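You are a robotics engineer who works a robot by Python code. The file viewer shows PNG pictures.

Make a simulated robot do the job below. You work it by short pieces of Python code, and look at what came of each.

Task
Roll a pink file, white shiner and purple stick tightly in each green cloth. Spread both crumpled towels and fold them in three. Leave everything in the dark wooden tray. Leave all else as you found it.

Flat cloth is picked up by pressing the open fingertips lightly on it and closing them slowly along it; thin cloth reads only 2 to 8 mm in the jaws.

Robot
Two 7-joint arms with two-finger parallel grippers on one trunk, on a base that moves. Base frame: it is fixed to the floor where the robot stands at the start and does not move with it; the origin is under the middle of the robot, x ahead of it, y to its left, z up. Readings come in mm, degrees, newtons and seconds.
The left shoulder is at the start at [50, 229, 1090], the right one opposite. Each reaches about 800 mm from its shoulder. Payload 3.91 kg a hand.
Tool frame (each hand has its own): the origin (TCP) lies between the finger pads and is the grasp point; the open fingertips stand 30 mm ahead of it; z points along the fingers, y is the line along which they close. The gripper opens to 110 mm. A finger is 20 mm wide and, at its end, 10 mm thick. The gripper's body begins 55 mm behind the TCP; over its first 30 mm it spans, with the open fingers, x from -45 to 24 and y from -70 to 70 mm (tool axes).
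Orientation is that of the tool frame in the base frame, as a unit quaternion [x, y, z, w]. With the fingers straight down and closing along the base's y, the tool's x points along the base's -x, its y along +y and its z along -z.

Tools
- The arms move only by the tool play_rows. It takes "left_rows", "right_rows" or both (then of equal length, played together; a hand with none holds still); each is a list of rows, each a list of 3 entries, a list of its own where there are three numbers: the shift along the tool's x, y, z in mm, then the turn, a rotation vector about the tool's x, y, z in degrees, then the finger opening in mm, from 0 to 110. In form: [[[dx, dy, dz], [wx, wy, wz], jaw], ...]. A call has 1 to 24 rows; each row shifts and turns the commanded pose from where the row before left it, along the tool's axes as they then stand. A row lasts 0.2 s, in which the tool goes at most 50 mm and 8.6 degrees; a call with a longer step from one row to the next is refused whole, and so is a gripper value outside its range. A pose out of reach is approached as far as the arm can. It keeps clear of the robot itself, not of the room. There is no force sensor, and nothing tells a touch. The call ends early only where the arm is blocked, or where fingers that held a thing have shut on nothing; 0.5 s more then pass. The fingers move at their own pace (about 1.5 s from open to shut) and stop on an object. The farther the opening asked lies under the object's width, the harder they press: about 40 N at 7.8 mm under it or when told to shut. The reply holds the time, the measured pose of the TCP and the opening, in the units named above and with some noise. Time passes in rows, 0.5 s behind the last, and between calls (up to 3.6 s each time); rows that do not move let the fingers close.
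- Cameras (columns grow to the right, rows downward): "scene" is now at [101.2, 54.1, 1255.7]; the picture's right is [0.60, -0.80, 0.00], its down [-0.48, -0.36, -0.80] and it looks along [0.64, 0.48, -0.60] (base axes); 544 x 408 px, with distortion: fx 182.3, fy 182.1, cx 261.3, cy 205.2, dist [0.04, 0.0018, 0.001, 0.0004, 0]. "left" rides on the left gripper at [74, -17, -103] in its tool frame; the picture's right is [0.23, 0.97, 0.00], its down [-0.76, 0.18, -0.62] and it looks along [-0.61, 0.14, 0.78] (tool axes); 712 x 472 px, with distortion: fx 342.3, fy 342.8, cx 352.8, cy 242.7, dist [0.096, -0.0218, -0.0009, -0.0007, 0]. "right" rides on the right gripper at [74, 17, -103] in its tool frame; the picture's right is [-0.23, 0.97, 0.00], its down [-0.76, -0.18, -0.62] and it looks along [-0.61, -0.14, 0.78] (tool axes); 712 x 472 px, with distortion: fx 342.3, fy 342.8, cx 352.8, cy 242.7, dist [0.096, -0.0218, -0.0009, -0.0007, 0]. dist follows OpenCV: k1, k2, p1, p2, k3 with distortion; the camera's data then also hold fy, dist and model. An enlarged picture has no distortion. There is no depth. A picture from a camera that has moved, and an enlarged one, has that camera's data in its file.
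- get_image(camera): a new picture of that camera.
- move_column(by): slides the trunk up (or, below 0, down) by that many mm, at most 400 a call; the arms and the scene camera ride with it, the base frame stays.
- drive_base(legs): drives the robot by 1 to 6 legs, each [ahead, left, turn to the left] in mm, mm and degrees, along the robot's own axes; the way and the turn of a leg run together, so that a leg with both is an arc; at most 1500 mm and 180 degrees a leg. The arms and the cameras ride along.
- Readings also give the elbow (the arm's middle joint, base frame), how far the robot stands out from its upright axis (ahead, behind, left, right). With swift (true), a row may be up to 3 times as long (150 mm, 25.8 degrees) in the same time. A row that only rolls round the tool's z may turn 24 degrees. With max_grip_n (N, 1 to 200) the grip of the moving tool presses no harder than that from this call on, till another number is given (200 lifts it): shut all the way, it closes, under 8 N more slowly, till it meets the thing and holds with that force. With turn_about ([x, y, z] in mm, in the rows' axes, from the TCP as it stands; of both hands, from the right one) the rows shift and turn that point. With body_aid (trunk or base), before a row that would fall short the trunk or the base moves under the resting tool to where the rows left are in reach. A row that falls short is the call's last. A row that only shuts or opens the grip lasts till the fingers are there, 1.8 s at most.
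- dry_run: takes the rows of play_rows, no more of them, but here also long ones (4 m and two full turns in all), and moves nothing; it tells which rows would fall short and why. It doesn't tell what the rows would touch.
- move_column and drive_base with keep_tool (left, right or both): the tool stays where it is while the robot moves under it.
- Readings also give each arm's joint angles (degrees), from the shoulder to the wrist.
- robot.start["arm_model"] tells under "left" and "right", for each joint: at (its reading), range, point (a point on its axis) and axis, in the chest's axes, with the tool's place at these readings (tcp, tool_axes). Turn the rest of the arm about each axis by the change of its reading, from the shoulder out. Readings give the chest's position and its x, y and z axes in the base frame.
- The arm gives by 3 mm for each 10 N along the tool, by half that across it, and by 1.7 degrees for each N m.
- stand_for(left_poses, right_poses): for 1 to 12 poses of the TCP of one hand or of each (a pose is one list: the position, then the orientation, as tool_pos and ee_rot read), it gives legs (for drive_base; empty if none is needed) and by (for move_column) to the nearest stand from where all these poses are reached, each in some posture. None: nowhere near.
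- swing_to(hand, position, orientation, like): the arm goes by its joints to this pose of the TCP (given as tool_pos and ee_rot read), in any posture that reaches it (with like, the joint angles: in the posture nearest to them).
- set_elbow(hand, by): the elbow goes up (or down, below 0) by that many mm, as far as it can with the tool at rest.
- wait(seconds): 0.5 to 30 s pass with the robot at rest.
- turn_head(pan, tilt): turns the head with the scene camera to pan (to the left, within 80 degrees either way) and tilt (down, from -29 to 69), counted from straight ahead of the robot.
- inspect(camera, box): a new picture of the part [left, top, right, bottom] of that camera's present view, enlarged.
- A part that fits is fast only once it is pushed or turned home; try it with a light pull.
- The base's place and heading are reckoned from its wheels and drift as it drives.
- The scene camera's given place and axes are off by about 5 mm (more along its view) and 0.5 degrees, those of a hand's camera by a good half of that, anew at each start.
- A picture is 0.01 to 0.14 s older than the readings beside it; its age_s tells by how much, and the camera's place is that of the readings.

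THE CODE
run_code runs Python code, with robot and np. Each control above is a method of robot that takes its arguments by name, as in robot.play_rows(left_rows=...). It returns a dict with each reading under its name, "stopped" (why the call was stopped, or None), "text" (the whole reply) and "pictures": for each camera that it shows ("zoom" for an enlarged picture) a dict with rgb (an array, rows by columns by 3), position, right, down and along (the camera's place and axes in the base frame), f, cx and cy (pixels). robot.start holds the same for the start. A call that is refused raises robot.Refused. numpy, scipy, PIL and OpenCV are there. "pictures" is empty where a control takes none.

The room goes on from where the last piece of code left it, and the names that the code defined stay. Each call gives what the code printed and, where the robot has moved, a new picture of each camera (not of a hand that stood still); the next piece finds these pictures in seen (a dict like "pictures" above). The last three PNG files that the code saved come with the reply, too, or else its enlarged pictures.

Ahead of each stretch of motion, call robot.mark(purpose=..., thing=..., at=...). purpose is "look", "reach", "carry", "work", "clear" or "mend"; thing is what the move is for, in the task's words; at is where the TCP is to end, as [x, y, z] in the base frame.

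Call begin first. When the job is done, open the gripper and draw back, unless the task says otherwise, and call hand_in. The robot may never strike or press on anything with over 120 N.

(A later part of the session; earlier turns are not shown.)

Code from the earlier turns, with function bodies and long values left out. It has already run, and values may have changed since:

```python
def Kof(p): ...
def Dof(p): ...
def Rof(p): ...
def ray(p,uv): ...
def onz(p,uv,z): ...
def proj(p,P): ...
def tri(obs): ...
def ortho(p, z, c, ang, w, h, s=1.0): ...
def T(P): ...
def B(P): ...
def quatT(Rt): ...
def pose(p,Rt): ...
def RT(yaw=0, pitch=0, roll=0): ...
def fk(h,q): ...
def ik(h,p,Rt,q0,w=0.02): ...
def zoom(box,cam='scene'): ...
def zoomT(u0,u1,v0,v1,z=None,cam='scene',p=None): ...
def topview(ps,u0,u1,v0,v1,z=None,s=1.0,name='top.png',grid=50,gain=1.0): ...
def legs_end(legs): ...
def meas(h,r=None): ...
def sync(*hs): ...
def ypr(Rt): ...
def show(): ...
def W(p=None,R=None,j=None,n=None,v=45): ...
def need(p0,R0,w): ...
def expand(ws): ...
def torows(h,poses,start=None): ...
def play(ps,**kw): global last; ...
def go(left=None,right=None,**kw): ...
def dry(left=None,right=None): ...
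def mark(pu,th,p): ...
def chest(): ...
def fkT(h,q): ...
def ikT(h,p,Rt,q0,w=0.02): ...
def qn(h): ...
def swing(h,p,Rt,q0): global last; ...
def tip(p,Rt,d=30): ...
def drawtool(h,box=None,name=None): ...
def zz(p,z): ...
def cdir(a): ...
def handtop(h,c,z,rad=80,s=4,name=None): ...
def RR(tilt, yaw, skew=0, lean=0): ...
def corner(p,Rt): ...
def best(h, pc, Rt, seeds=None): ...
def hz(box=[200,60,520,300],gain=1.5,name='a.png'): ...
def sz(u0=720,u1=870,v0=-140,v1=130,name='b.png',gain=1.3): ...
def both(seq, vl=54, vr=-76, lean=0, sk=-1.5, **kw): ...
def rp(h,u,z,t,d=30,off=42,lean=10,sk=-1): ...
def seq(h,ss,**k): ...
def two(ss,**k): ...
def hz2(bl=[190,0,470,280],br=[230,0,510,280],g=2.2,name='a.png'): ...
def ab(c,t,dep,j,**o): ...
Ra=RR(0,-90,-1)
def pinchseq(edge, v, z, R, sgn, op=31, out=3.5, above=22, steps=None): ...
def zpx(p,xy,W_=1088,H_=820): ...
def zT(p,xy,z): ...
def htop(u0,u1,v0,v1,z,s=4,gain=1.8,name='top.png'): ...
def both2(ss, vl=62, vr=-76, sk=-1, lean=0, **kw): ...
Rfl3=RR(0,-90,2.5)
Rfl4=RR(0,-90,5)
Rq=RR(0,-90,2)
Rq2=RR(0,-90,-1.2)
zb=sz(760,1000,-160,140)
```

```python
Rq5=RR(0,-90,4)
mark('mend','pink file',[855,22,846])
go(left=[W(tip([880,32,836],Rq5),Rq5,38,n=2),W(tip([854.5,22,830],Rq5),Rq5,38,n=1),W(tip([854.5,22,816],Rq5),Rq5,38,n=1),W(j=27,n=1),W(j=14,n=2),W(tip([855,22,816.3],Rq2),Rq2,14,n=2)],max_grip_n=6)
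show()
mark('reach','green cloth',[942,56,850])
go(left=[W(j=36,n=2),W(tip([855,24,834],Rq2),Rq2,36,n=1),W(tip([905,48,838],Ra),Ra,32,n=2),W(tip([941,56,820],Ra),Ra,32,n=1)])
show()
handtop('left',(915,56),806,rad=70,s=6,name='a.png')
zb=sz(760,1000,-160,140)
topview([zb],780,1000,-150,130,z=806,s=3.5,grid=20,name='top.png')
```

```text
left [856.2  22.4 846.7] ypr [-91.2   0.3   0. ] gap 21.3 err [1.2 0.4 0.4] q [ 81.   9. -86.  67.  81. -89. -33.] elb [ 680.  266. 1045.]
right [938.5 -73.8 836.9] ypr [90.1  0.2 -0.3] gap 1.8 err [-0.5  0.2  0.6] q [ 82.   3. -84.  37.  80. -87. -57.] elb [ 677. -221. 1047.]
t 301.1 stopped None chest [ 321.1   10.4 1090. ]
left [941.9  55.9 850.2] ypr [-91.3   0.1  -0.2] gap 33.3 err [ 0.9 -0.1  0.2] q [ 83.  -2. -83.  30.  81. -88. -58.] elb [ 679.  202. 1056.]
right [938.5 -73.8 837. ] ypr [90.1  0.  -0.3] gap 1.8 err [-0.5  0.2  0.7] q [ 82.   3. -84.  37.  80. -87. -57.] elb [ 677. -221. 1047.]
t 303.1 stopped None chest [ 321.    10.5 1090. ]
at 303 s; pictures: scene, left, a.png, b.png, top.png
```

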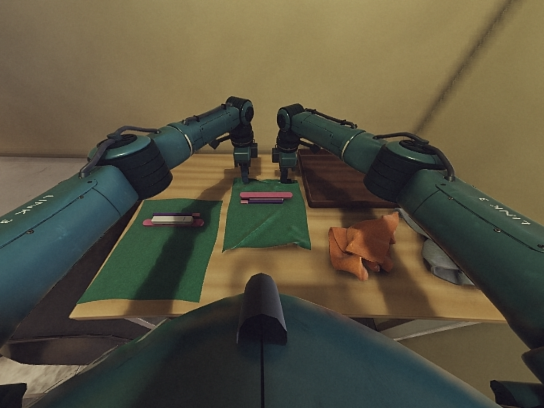

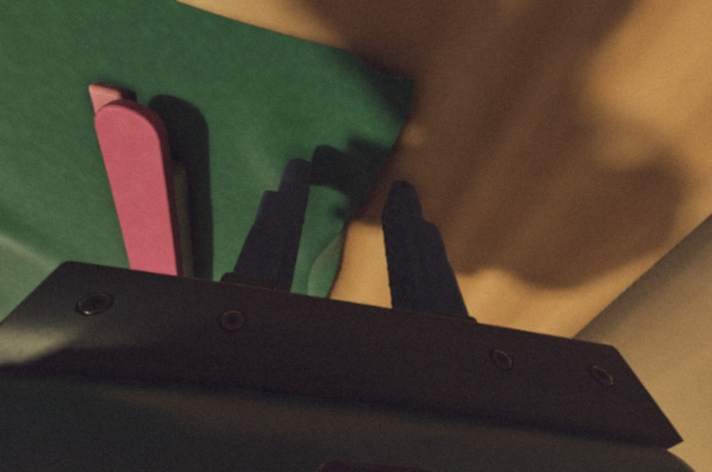

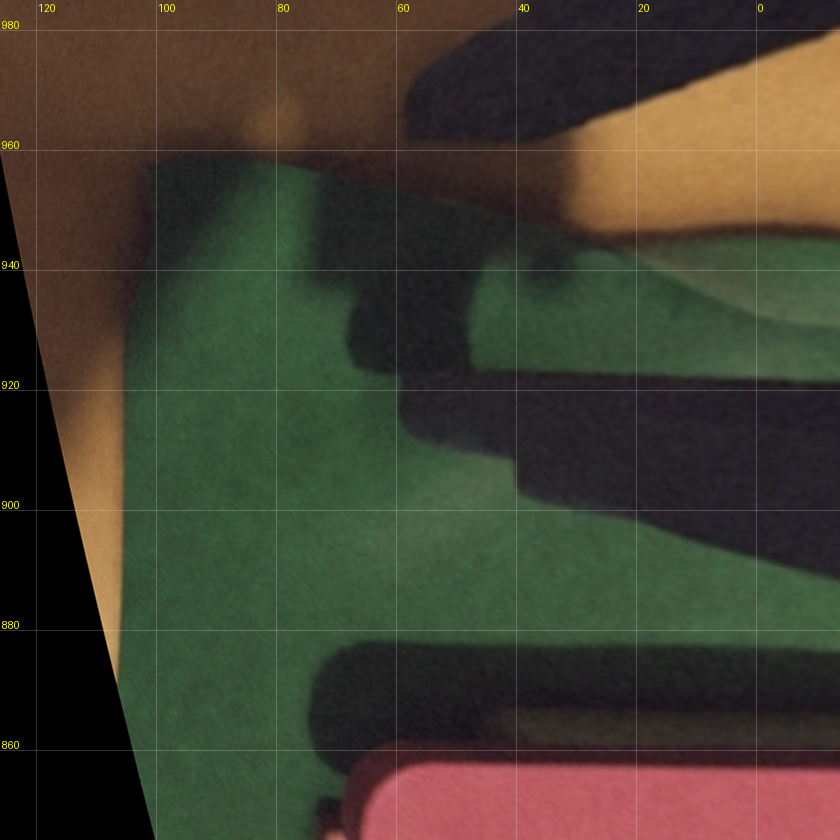

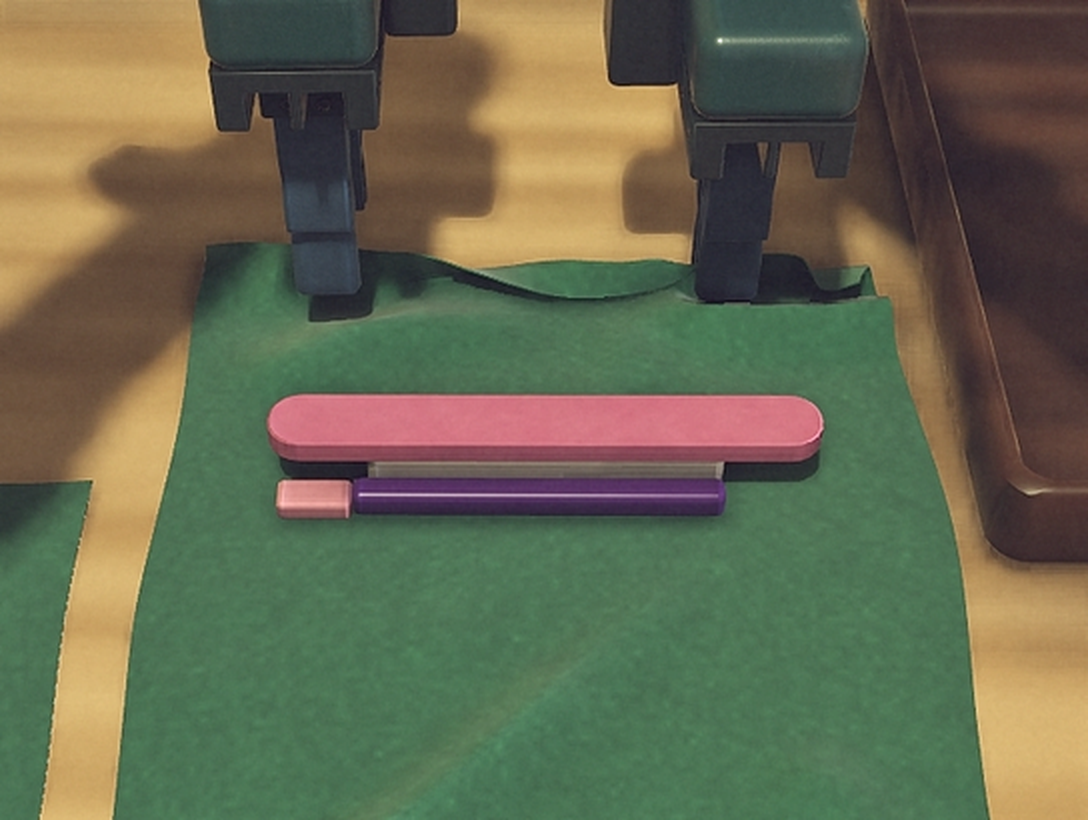

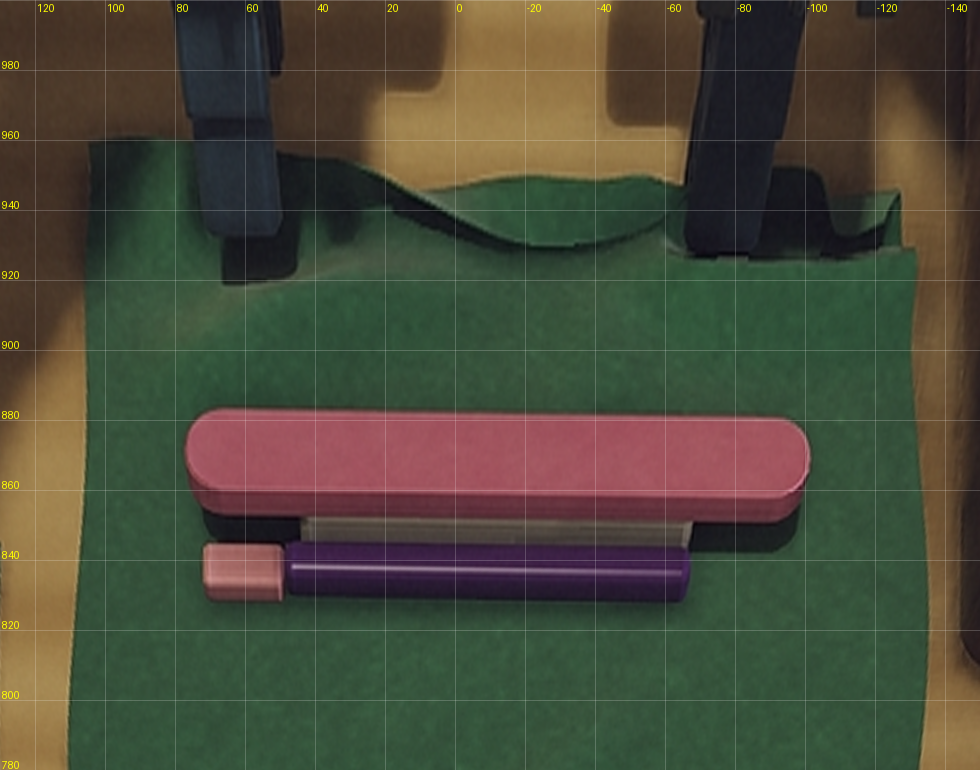

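```python
l=pinchseq(953.5,56,798.6,Ra,1,op=31,out=4,above=12)[1:]
l+= [W(tip([934,56,804],Ra),Ra,0,n=1),W(tip([943,56,806],Ra),Ra,0,n=1)]
go(left=l,max_grip_n=14)
show()
hz2([200,30,500,330],[200,30,500,330],2.2)
zb=sz(760,1000,-160,140)
```

```text
left [943.6  56.8 836. ] ypr [-90.9   0.3   0. ] gap 1.8 err [0.6 0.8 0. ] q [ 82.  -3. -83.  28.  80. -86. -59.] elb [ 678.  198. 1049.]
right [938.6 -73.7 837. ] ypr [90.1  0.2 -0.3] gap 1.8 err [-0.4  0.3  0.7] q [ 82.   3. -84.  37.  80. -87. -57.] elb [ 677. -221. 1047.]
t 306.3 stopped None chest [ 321.1   10.4 1090. ]
at 306 s; pictures: scene, left, a.png, b.png
```

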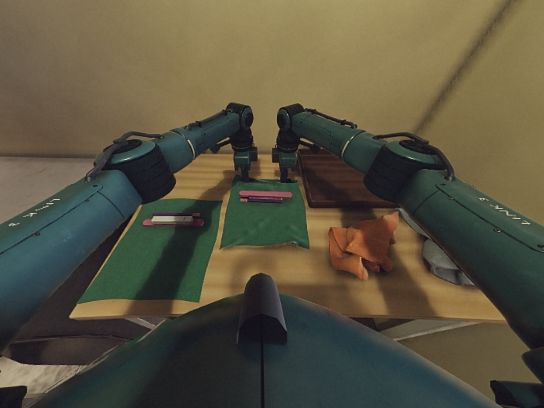

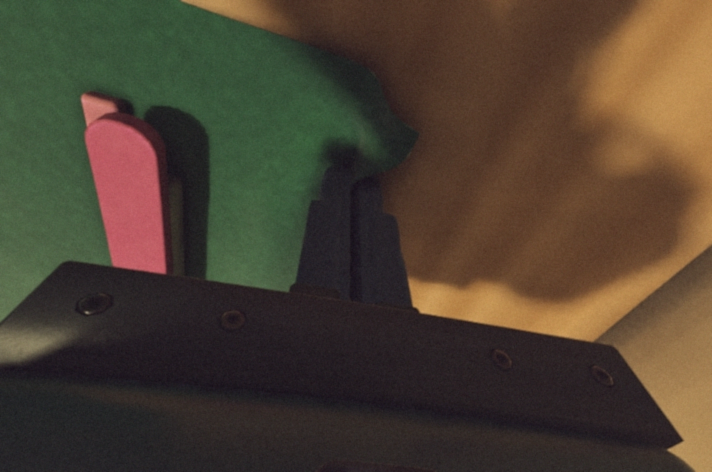

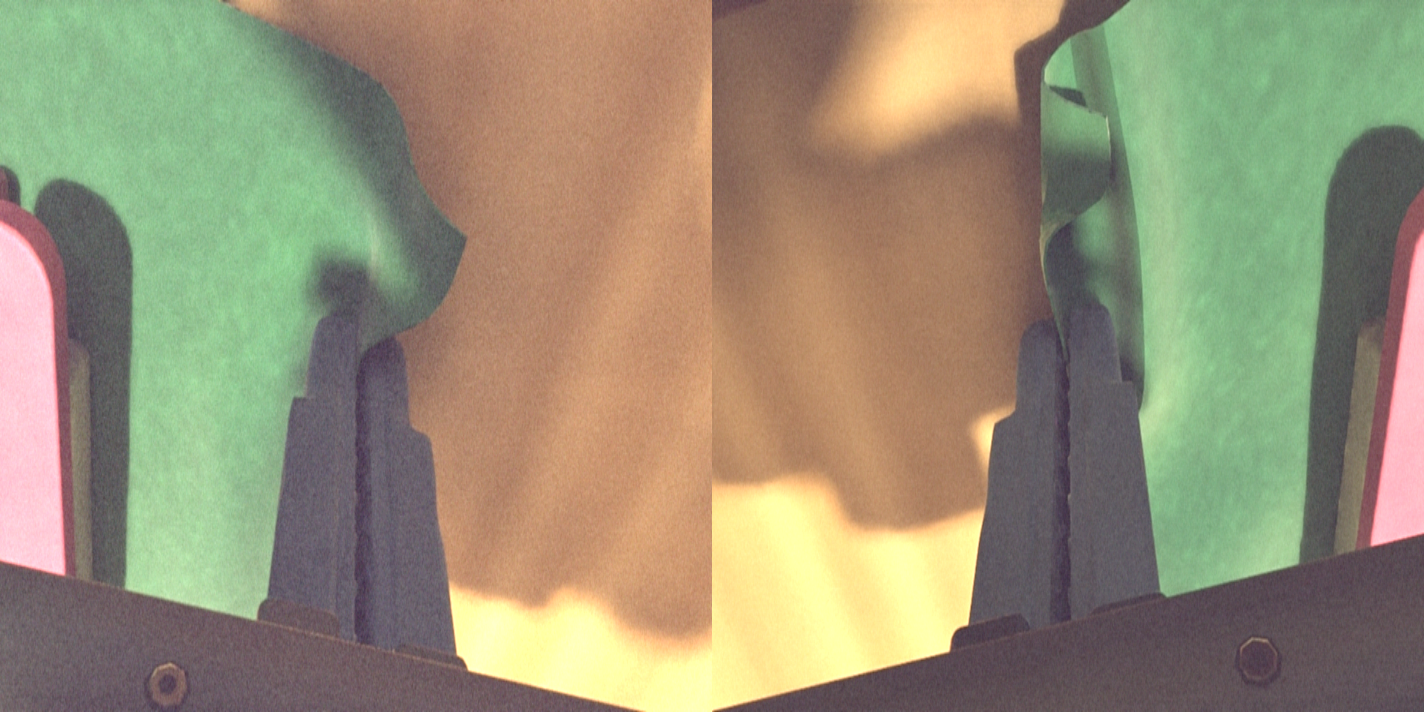

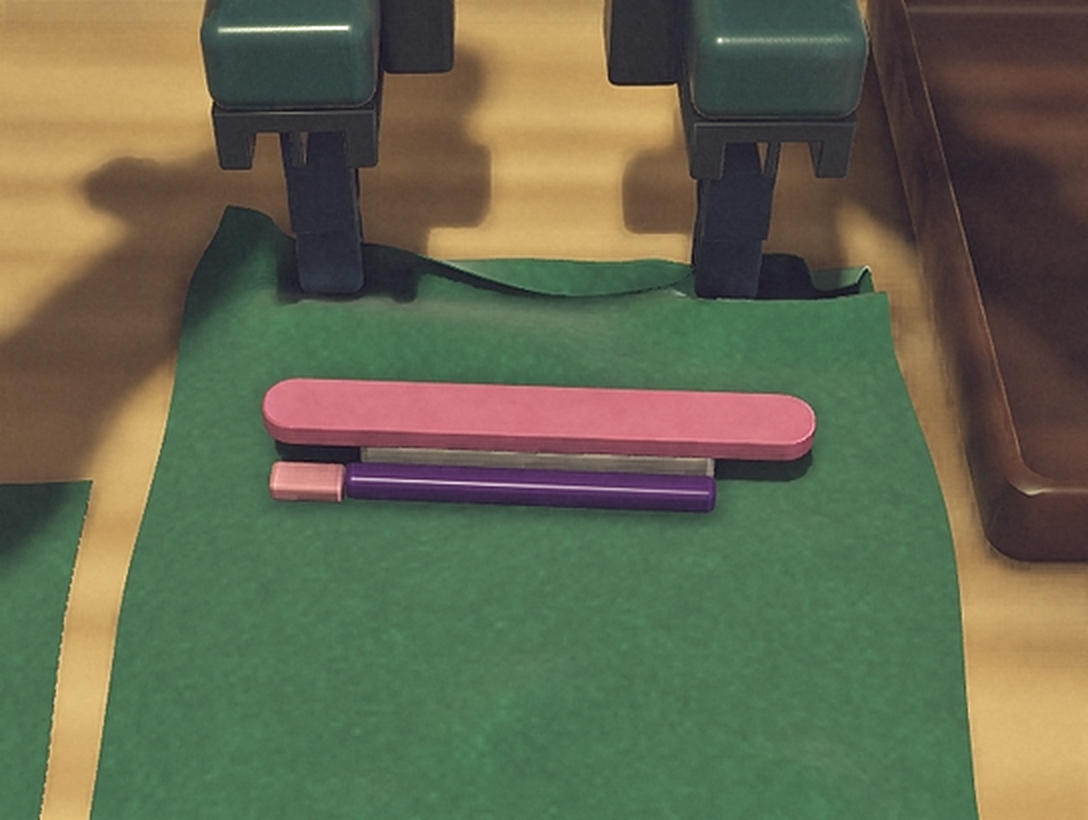

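```python
mark('work','green cloth',[835,56,865])
both2([((937,822),(933,822),6,0,1),((924,839),(918,839),14,0,1),((905,852),(898,852),22,0,1),((886,857),(878,857),30,0,1),((870,853),(862,853),38,0,1),((858,845),(850,845),46,0,1)],vl=56,vr=-72,sk=-2)
show()
hz2([200,0,500,300],[200,0,500,300],2.5)
zb=sz(780,1000,-150,130)
```

```text
left [837.7  57.6 865.7] ypr [-91.9  -0.2  46. ] gap 1.8 err [ 1.3  0.9 -0.1] q [ 82.  26. -99. 110.  32. -79.   2.] elb [ 659.  355. 1048.]
right [824.5 -71.  869.4] ypr [ 88.1  -0.1 -46. ] gap 1.8 err [0.  0.2 0.3] q [ 82.  30. -99. 114.  32. -82.   4.] elb [ 643. -360. 1050.]
t 308.1 stopped None chest [ 321.2   10.5 1089.9]
at 308 s; pictures: scene, right, left, a.png, b.png
```

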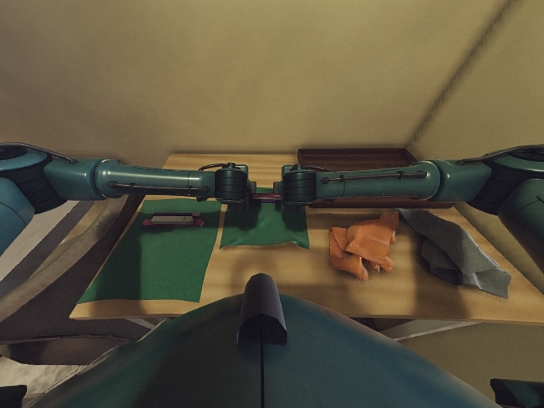

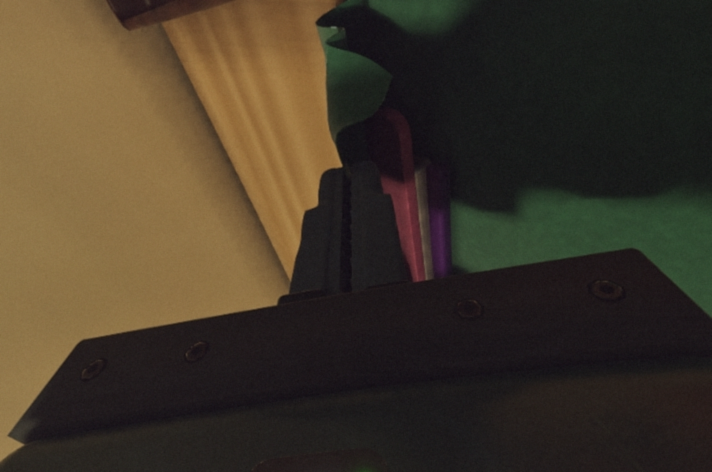

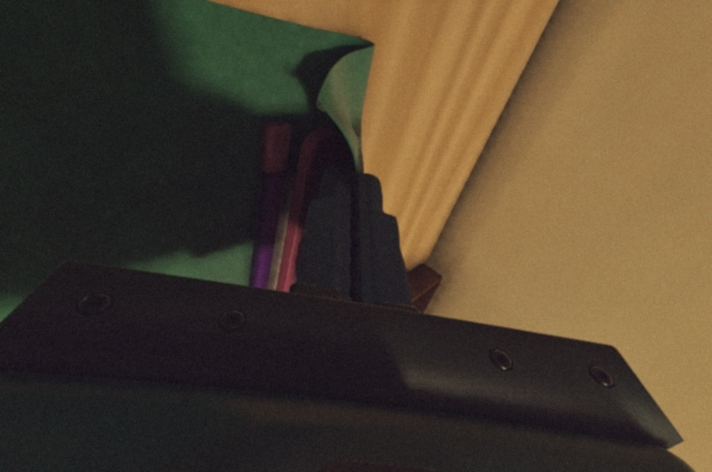

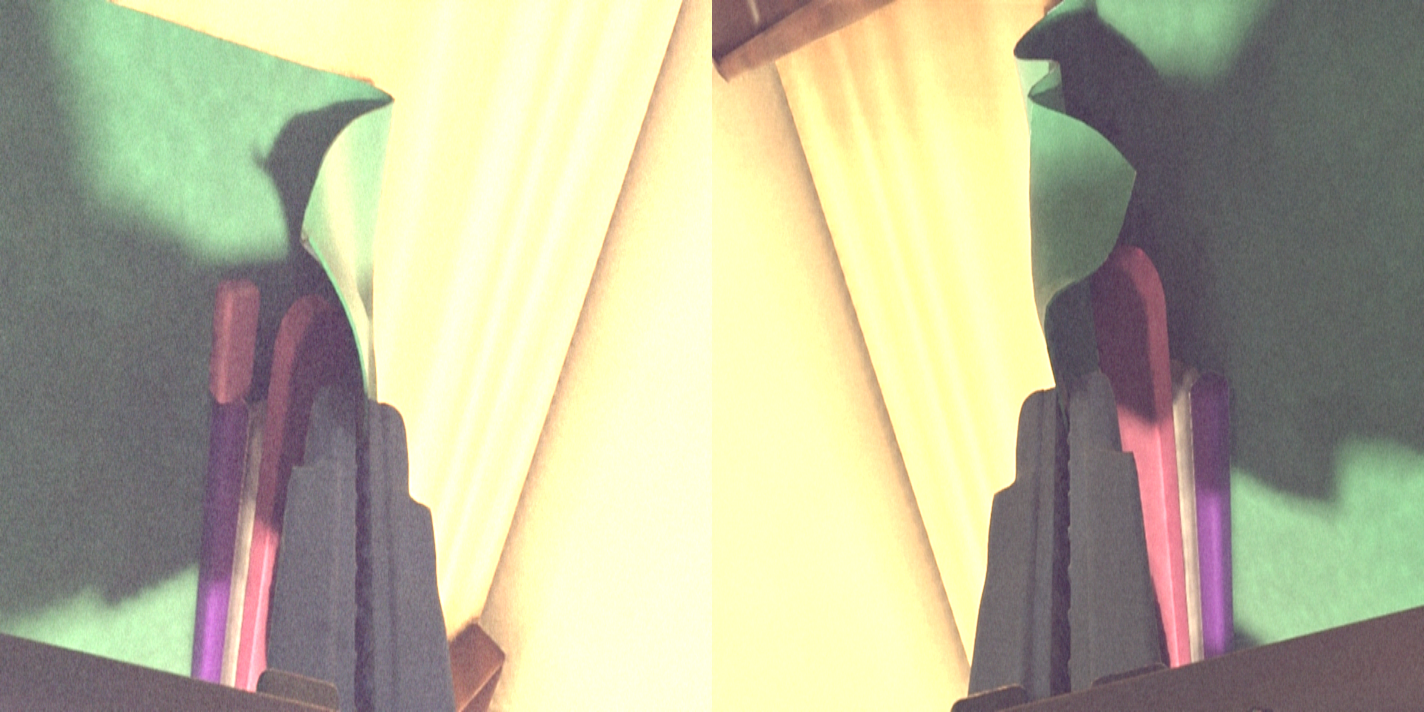

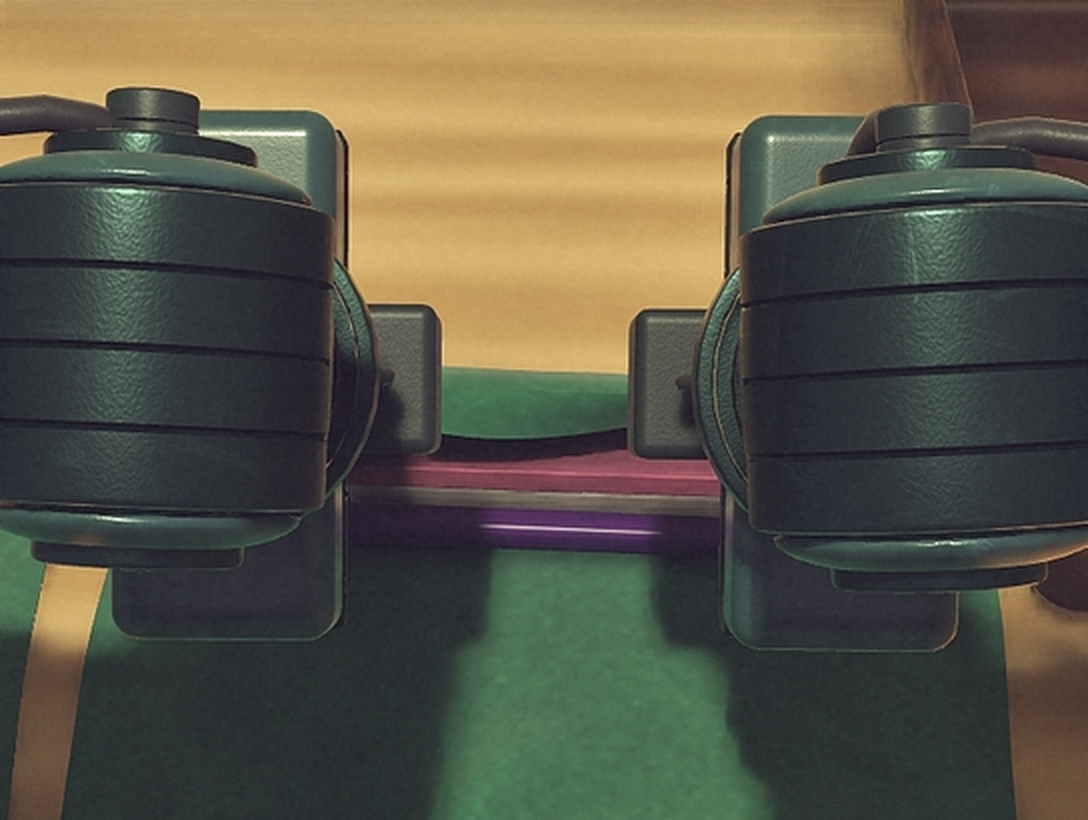

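```python
both2([((850,837),(841,837),48,0,1),((843,829),(833,828),50,0,1),((839,824),(828,823),50,0,1)],vl=56,vr=-72,sk=-2)
show()
hz2([200,0,500,300],[200,0,500,300],2.8)
zb=sz(780,1000,-150,130)
```

```text
left [816.5  57.2 843.6] ypr [-92.1  -0.   50.1] gap 1.8 err [0.5 0.4 0.3] q [  79.   26. -102.  114.   23.  -82.    8.] elb [ 655.  355. 1030.]
right [801.  -70.9 845.9] ypr [ 88.1  -0.2 -50. ] gap 1.8 err [-0.1  0.3  0.3] q [  80.   30. -104.  118.   23.  -85.   11.] elb [ 640. -358. 1036.]
t 309.2 stopped None chest [ 321.1   10.4 1090.2]
at 309 s; pictures: scene, right, left, a.png, b.png
```

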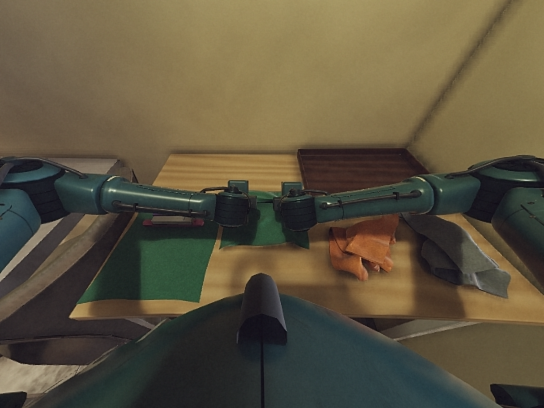

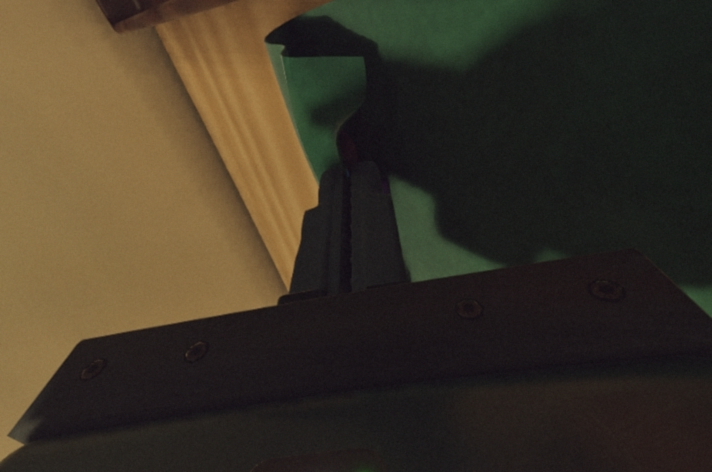

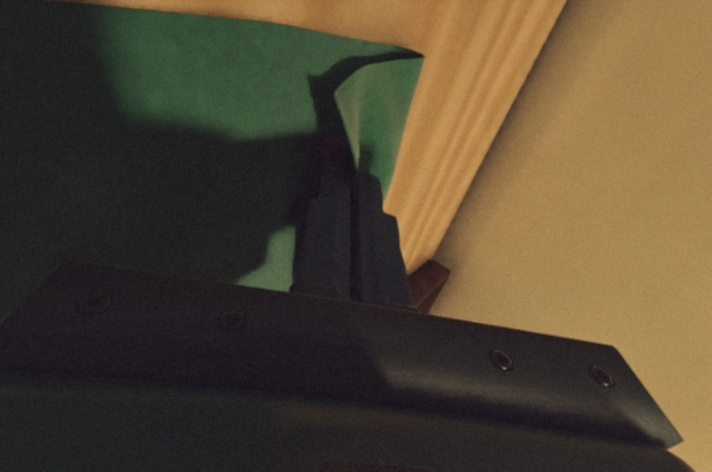

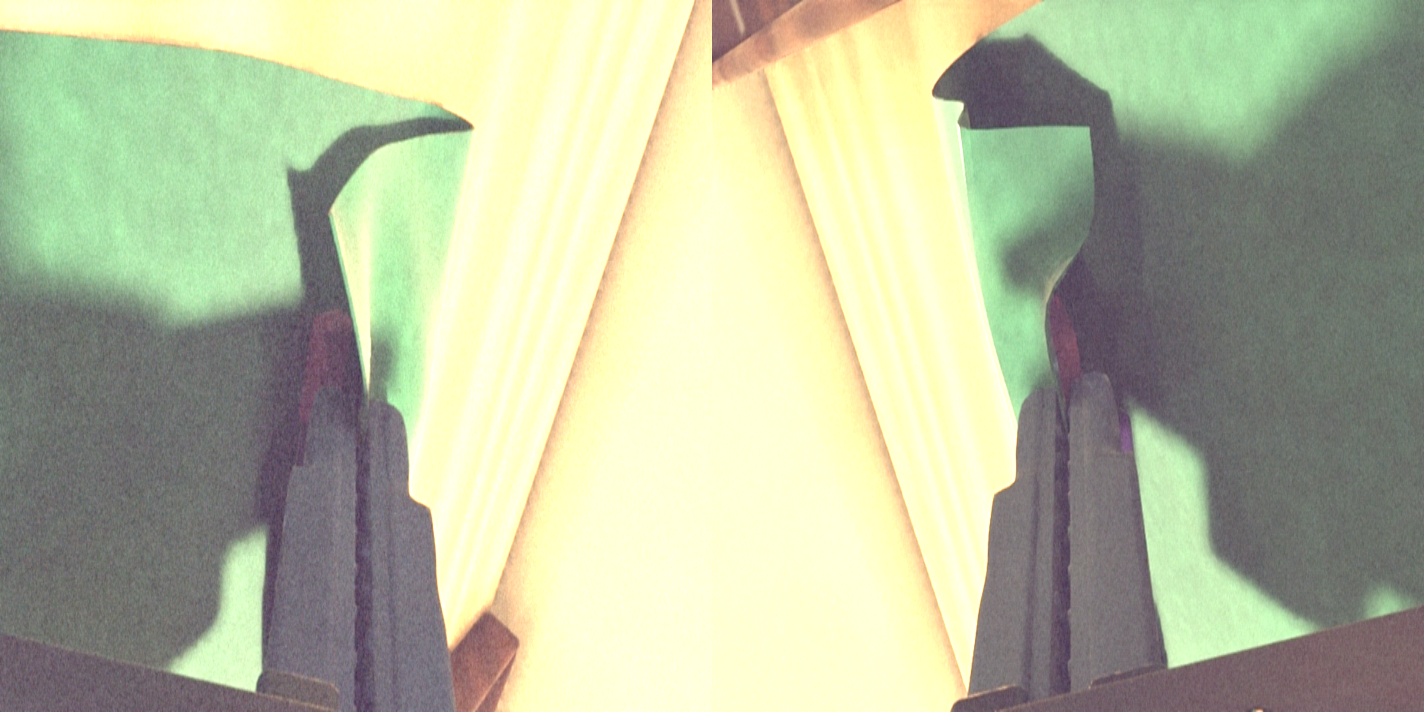

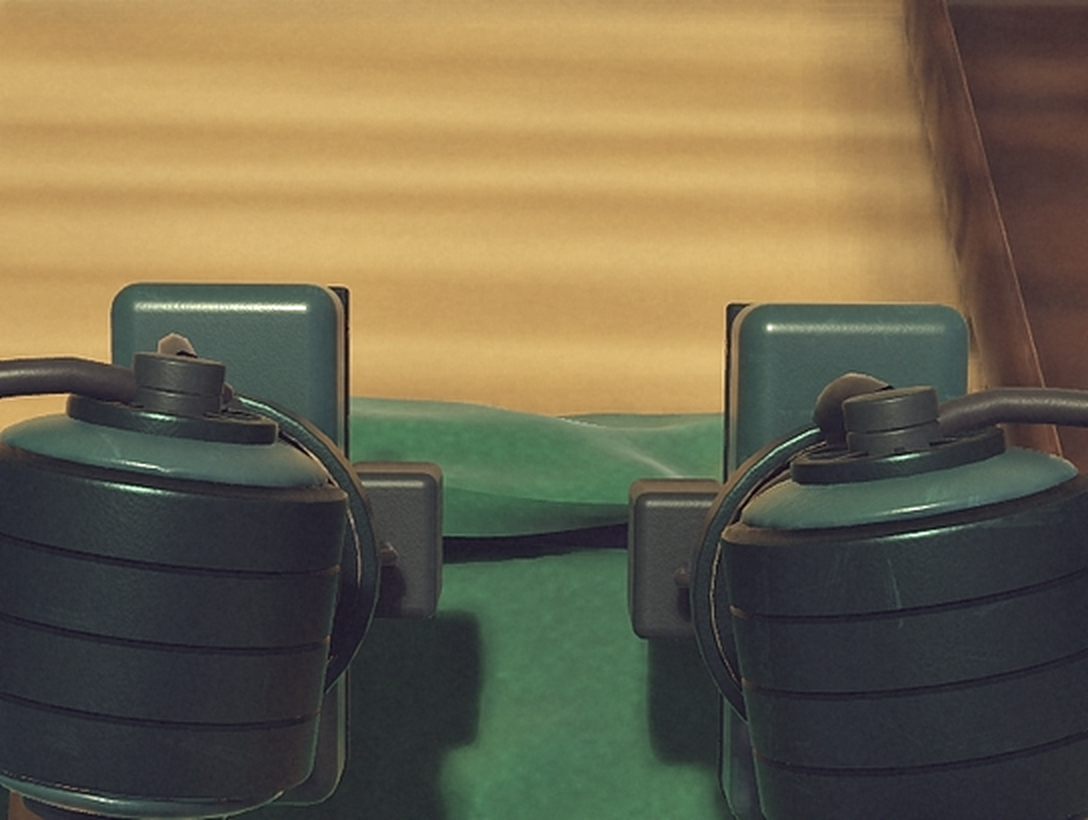

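```python
both2([((836,821),(821,820),50,0,2)],vl=56,vr=-72,sk=-2)
hz2([200,0,500,300],[200,0,500,300],2.8,name='c.png')
mark('clear','green cloth',[700,62,860])
both2([((836,821),(821,820),50,9,2),((825,817),(810,816),50,9,1),((812,815),(798,815),48,9,1),((796,818),(784,818),44,14,1)],vl=56,vr=-72,sk=-2)
both2([((750,835),(742,835),24,31,3),((700,835),(695,835),0,31,3)],vl=62,vr=-70,sk=-1)
show()
zb=sz(640,920,-160,140)
htop(640,920,-160,150,803,s=3.5,gain=1.6)
```

```text
left [701.   62.1 864.7] ypr [-91.2   0.1  -0.2] gap 30.7 err [ 1.   0.1 -0.3] q [ 81.  27. -86. 112.  82. -92.  -6.] elb [ 656.  360. 1045.]
right [691.1 -70.1 868.8] ypr [89.2 -0.2  0.1] gap 30.7 err [ 0.1 -0.1  0.5] q [ 82.  31. -87. 116.  83. -92.  -5.] elb [ 640. -366. 1050.]
t 313.6 stopped None chest [ 321.    10.6 1090. ]
at 314 s; pictures: scene, right, left, c.png, b.png, top.png
```

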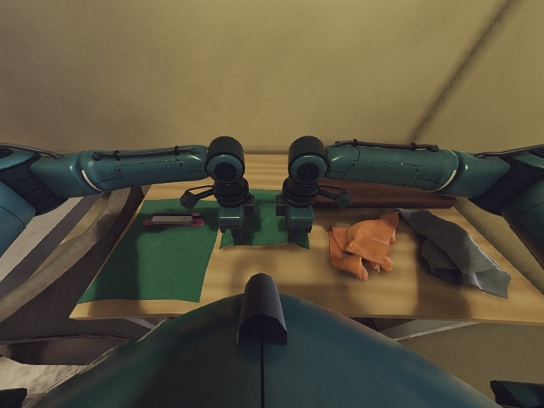

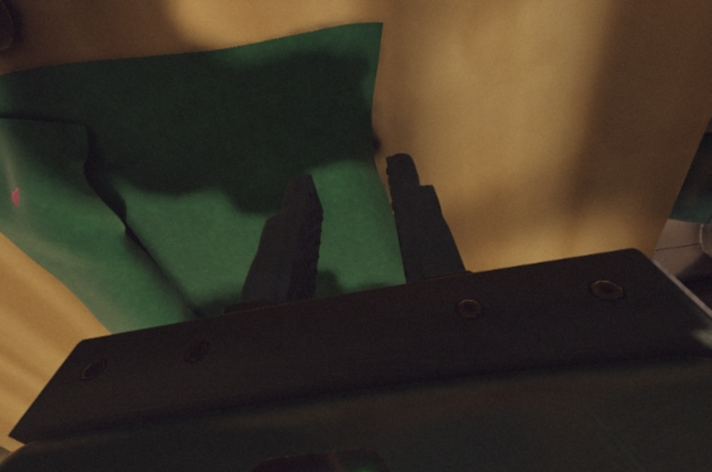

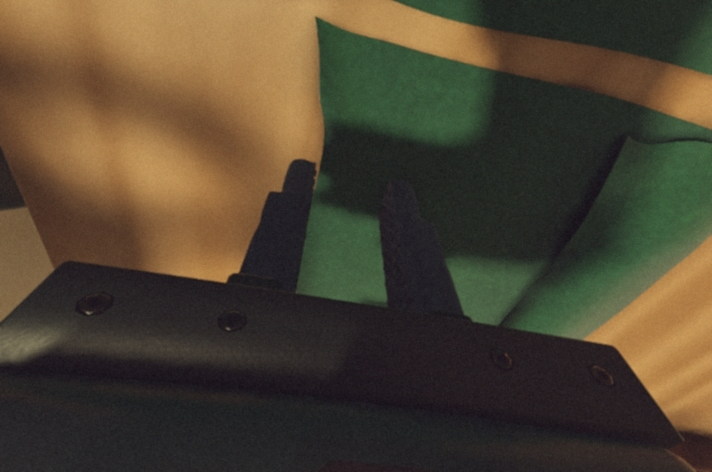

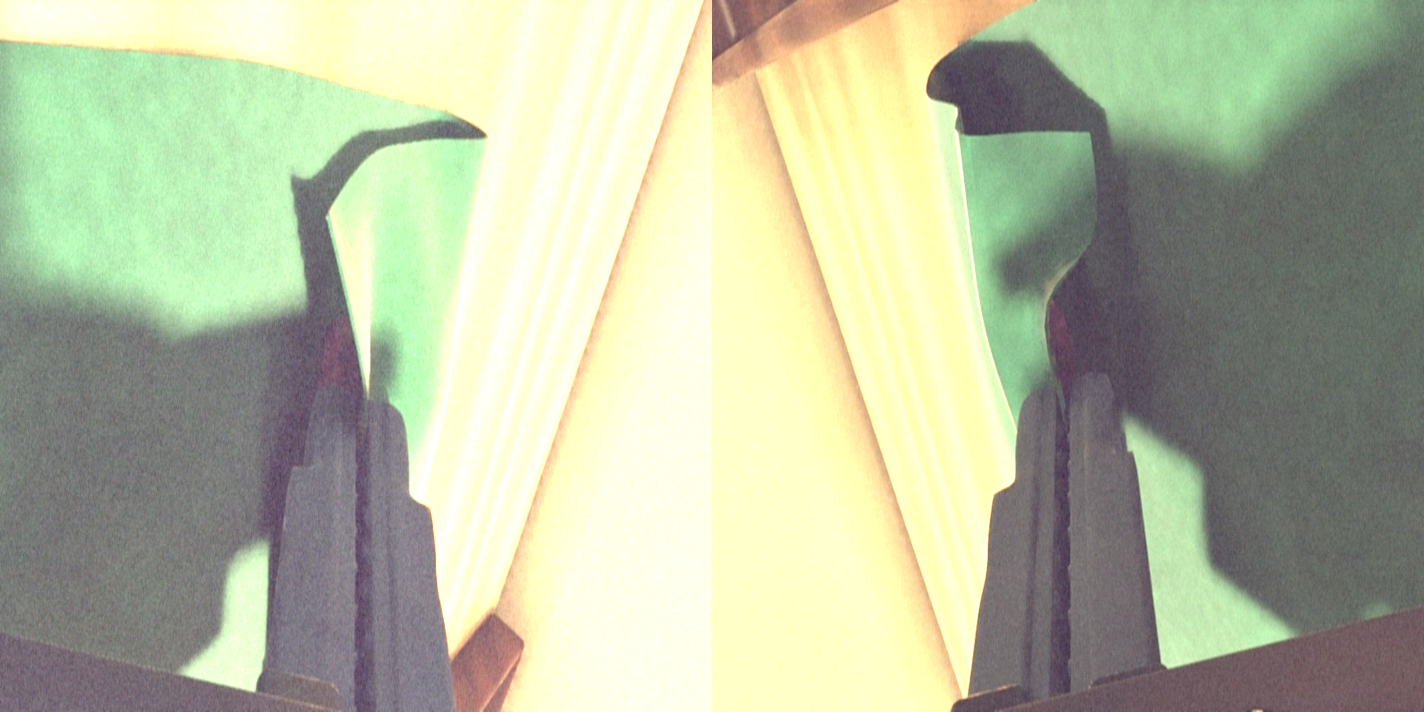

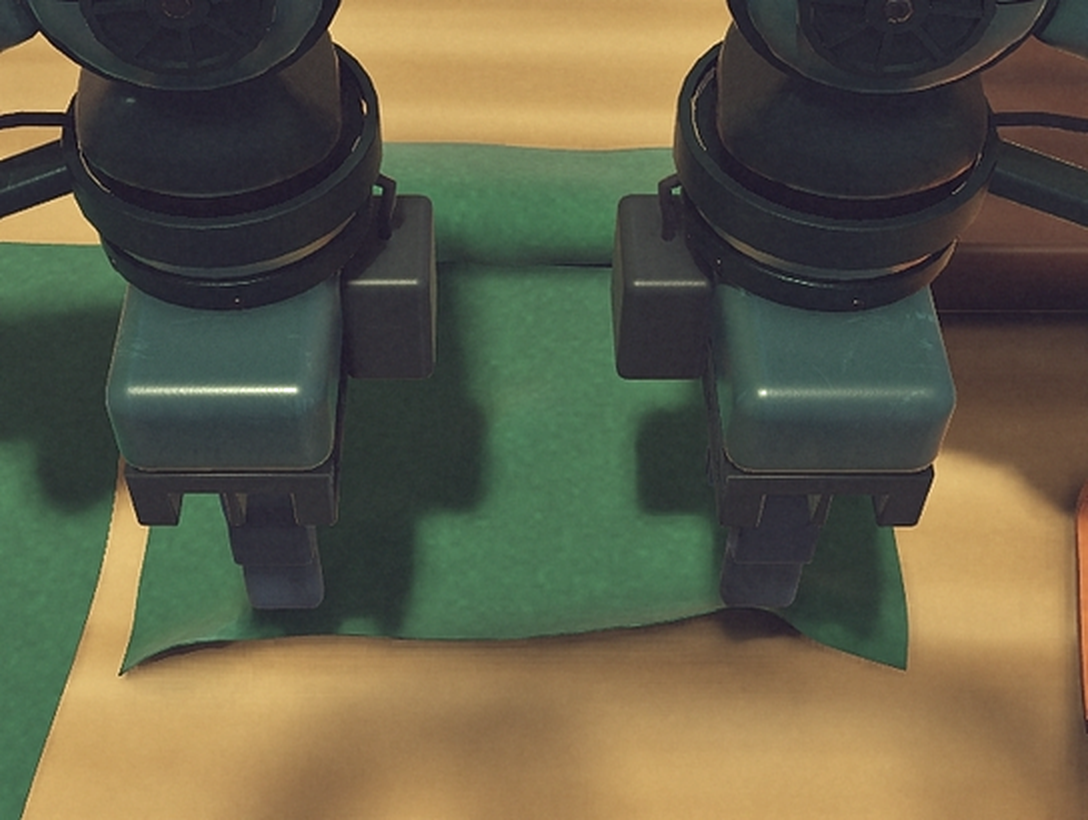

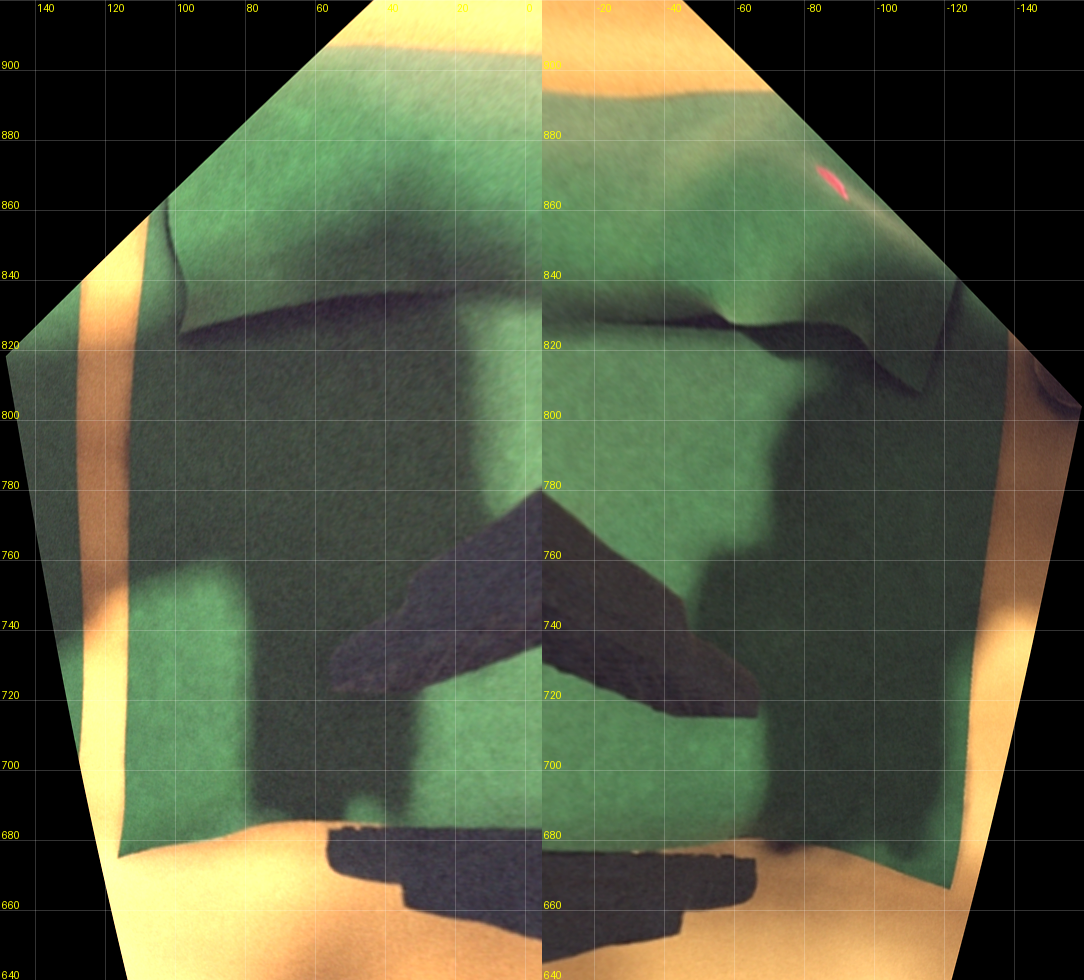

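```python
Ra2=RR(2,-90,-1);Rb2=RR(2,90,-1)
mark('reach','green cloth',[710,62,828])
l=pinchseq(685.5,62,798.4,Ra2,-1,op=32,out=4,above=14);r=pinchseq(679.5,-70,801.2,Rb2,-1,op=32,out=4,above=14)
l[0]['n']=r[0]['n']=1
go(l,r,max_grip_n=16)
show()
hz2([230,60,470,300],[230,60,470,300],2.0)
zb=sz(640,920,-160,140)
```

```text
left [710.6  61.5 829.1] ypr [-91.2  -0.1   2. ] gap 2.1 err [ 0.9 -0.6  0.7] q [ 77.  27. -89. 110.  76. -89.  -7.] elb [ 653.  358. 1028.]
right [703.8 -69.6 834.1] ypr [89.3  0.  -2. ] gap 3.9 err [0.1 0.4 2.9] q [ 78.  31. -90. 114.  76. -89.  -7.] elb [ 637. -364. 1034.]
t 316.1 stopped None chest [ 320.4   10.6 1090.1]
at 316 s; pictures: scene, right, left, a.png, b.png
```

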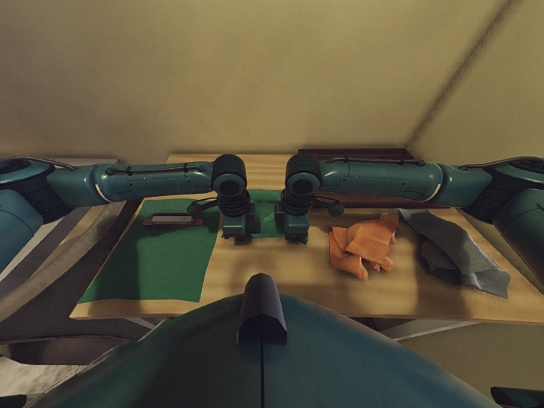

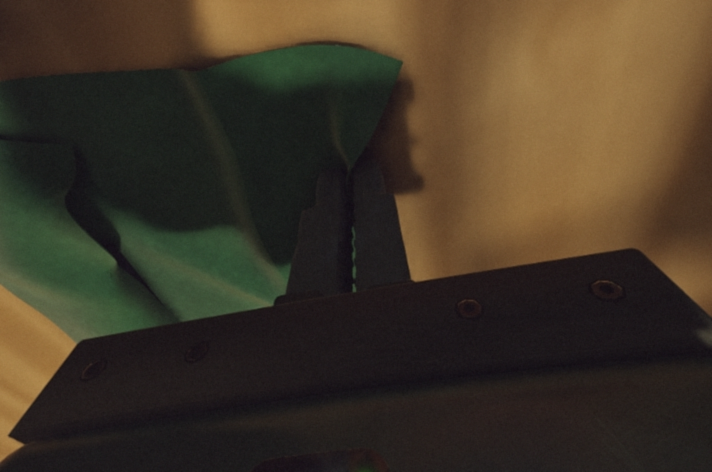

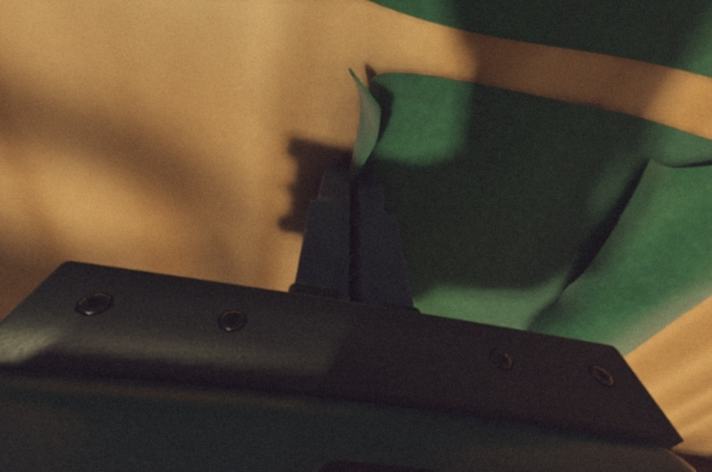

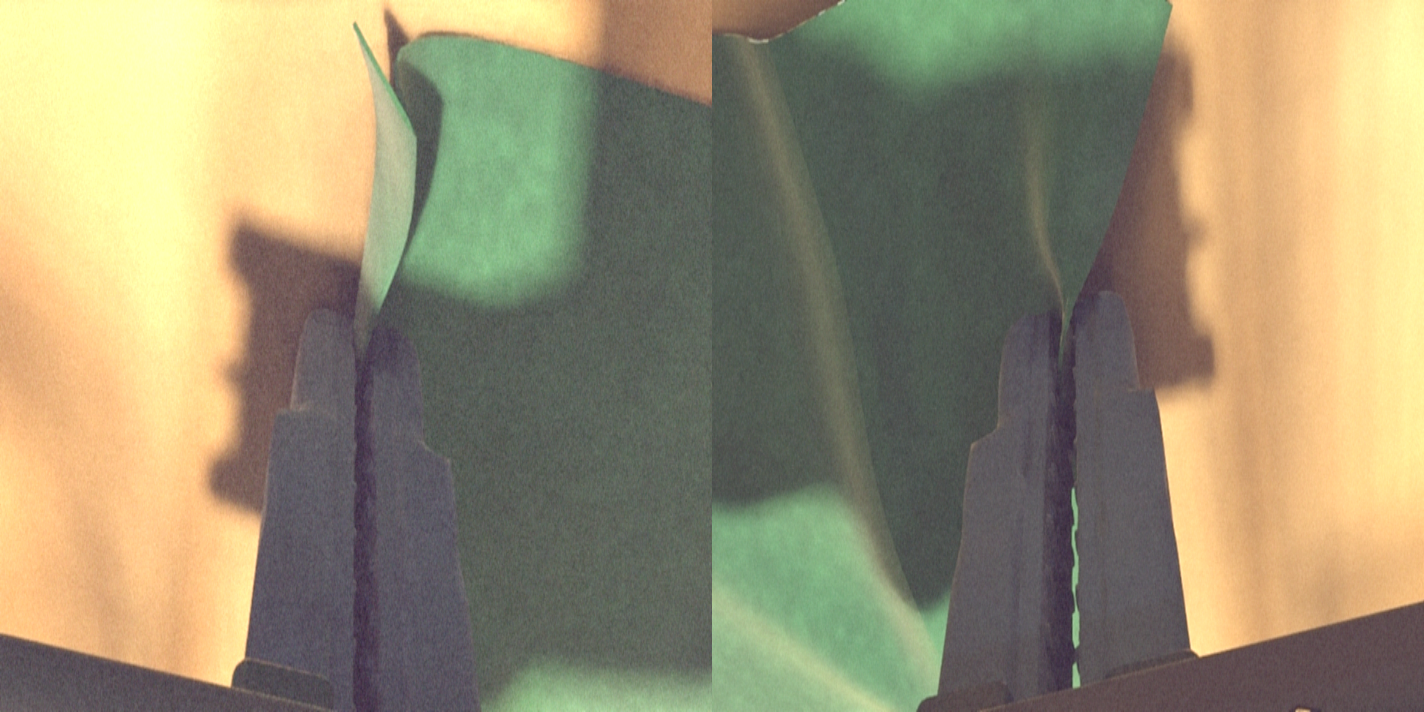

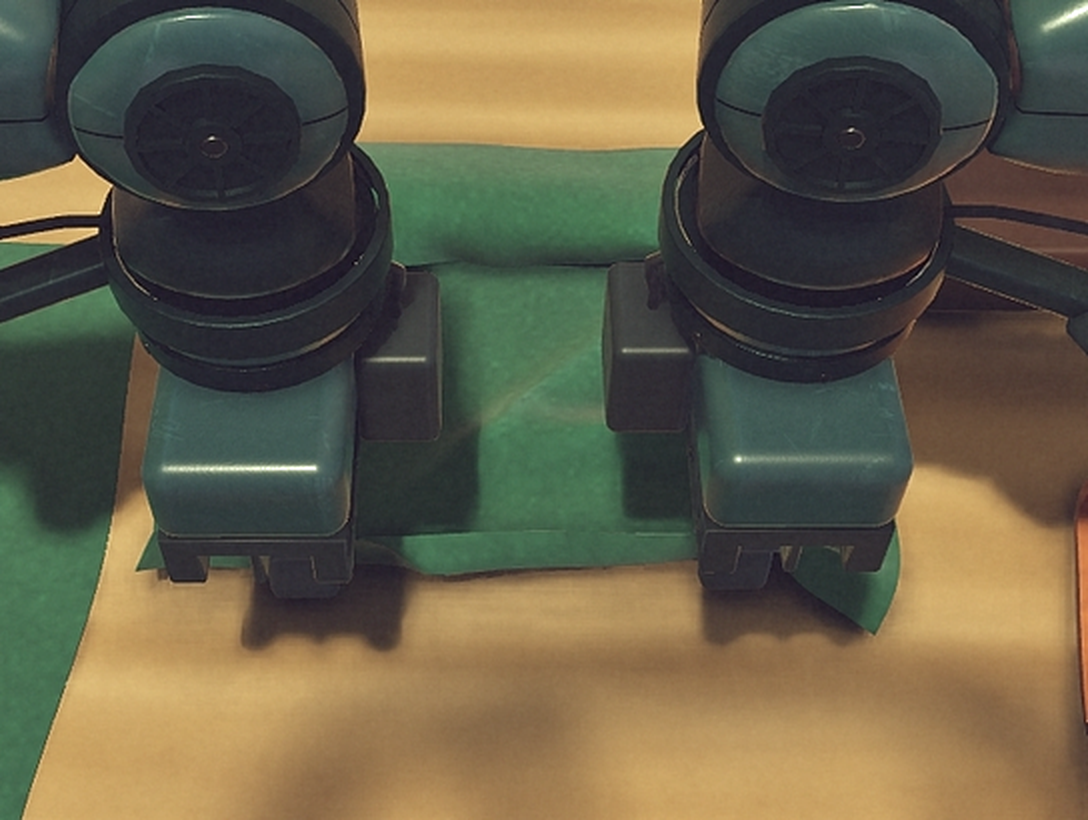

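```python
mark('work','green cloth',[645,62,836])
both2([((704,805),(702,805),2,0,1),((685,806),(685,806),2,0,2),((660,806),(662,806),2,0,2),((645,806),(648,806),2,0,2)],vl=62,vr=-70,sk=-1)
show()
zb=sz(620,880,-160,140)
htop(620,880,-160,150,803,s=3.5,gain=1.6)
```

```text
left [644.9  62.  835.8] ypr [-91.2   0.2   2.1] gap 2.1 err [ 0.9 -0.  -0.2] q [ 77.  28. -91. 123.  74. -91.   5.] elb [ 651.  363. 1026.]
right [643.1 -69.9 840.3] ypr [88.9  0.1 -2.2] gap 1.8 err [0.2 0.1 1. ] q [ 77.  32. -90. 126.  75. -91.   4.] elb [ 633. -371. 1030.]
t 317.9 stopped None chest [ 320.9   10.4 1091.1]
at 318 s; pictures: scene, right, left, b.png, top.png
```

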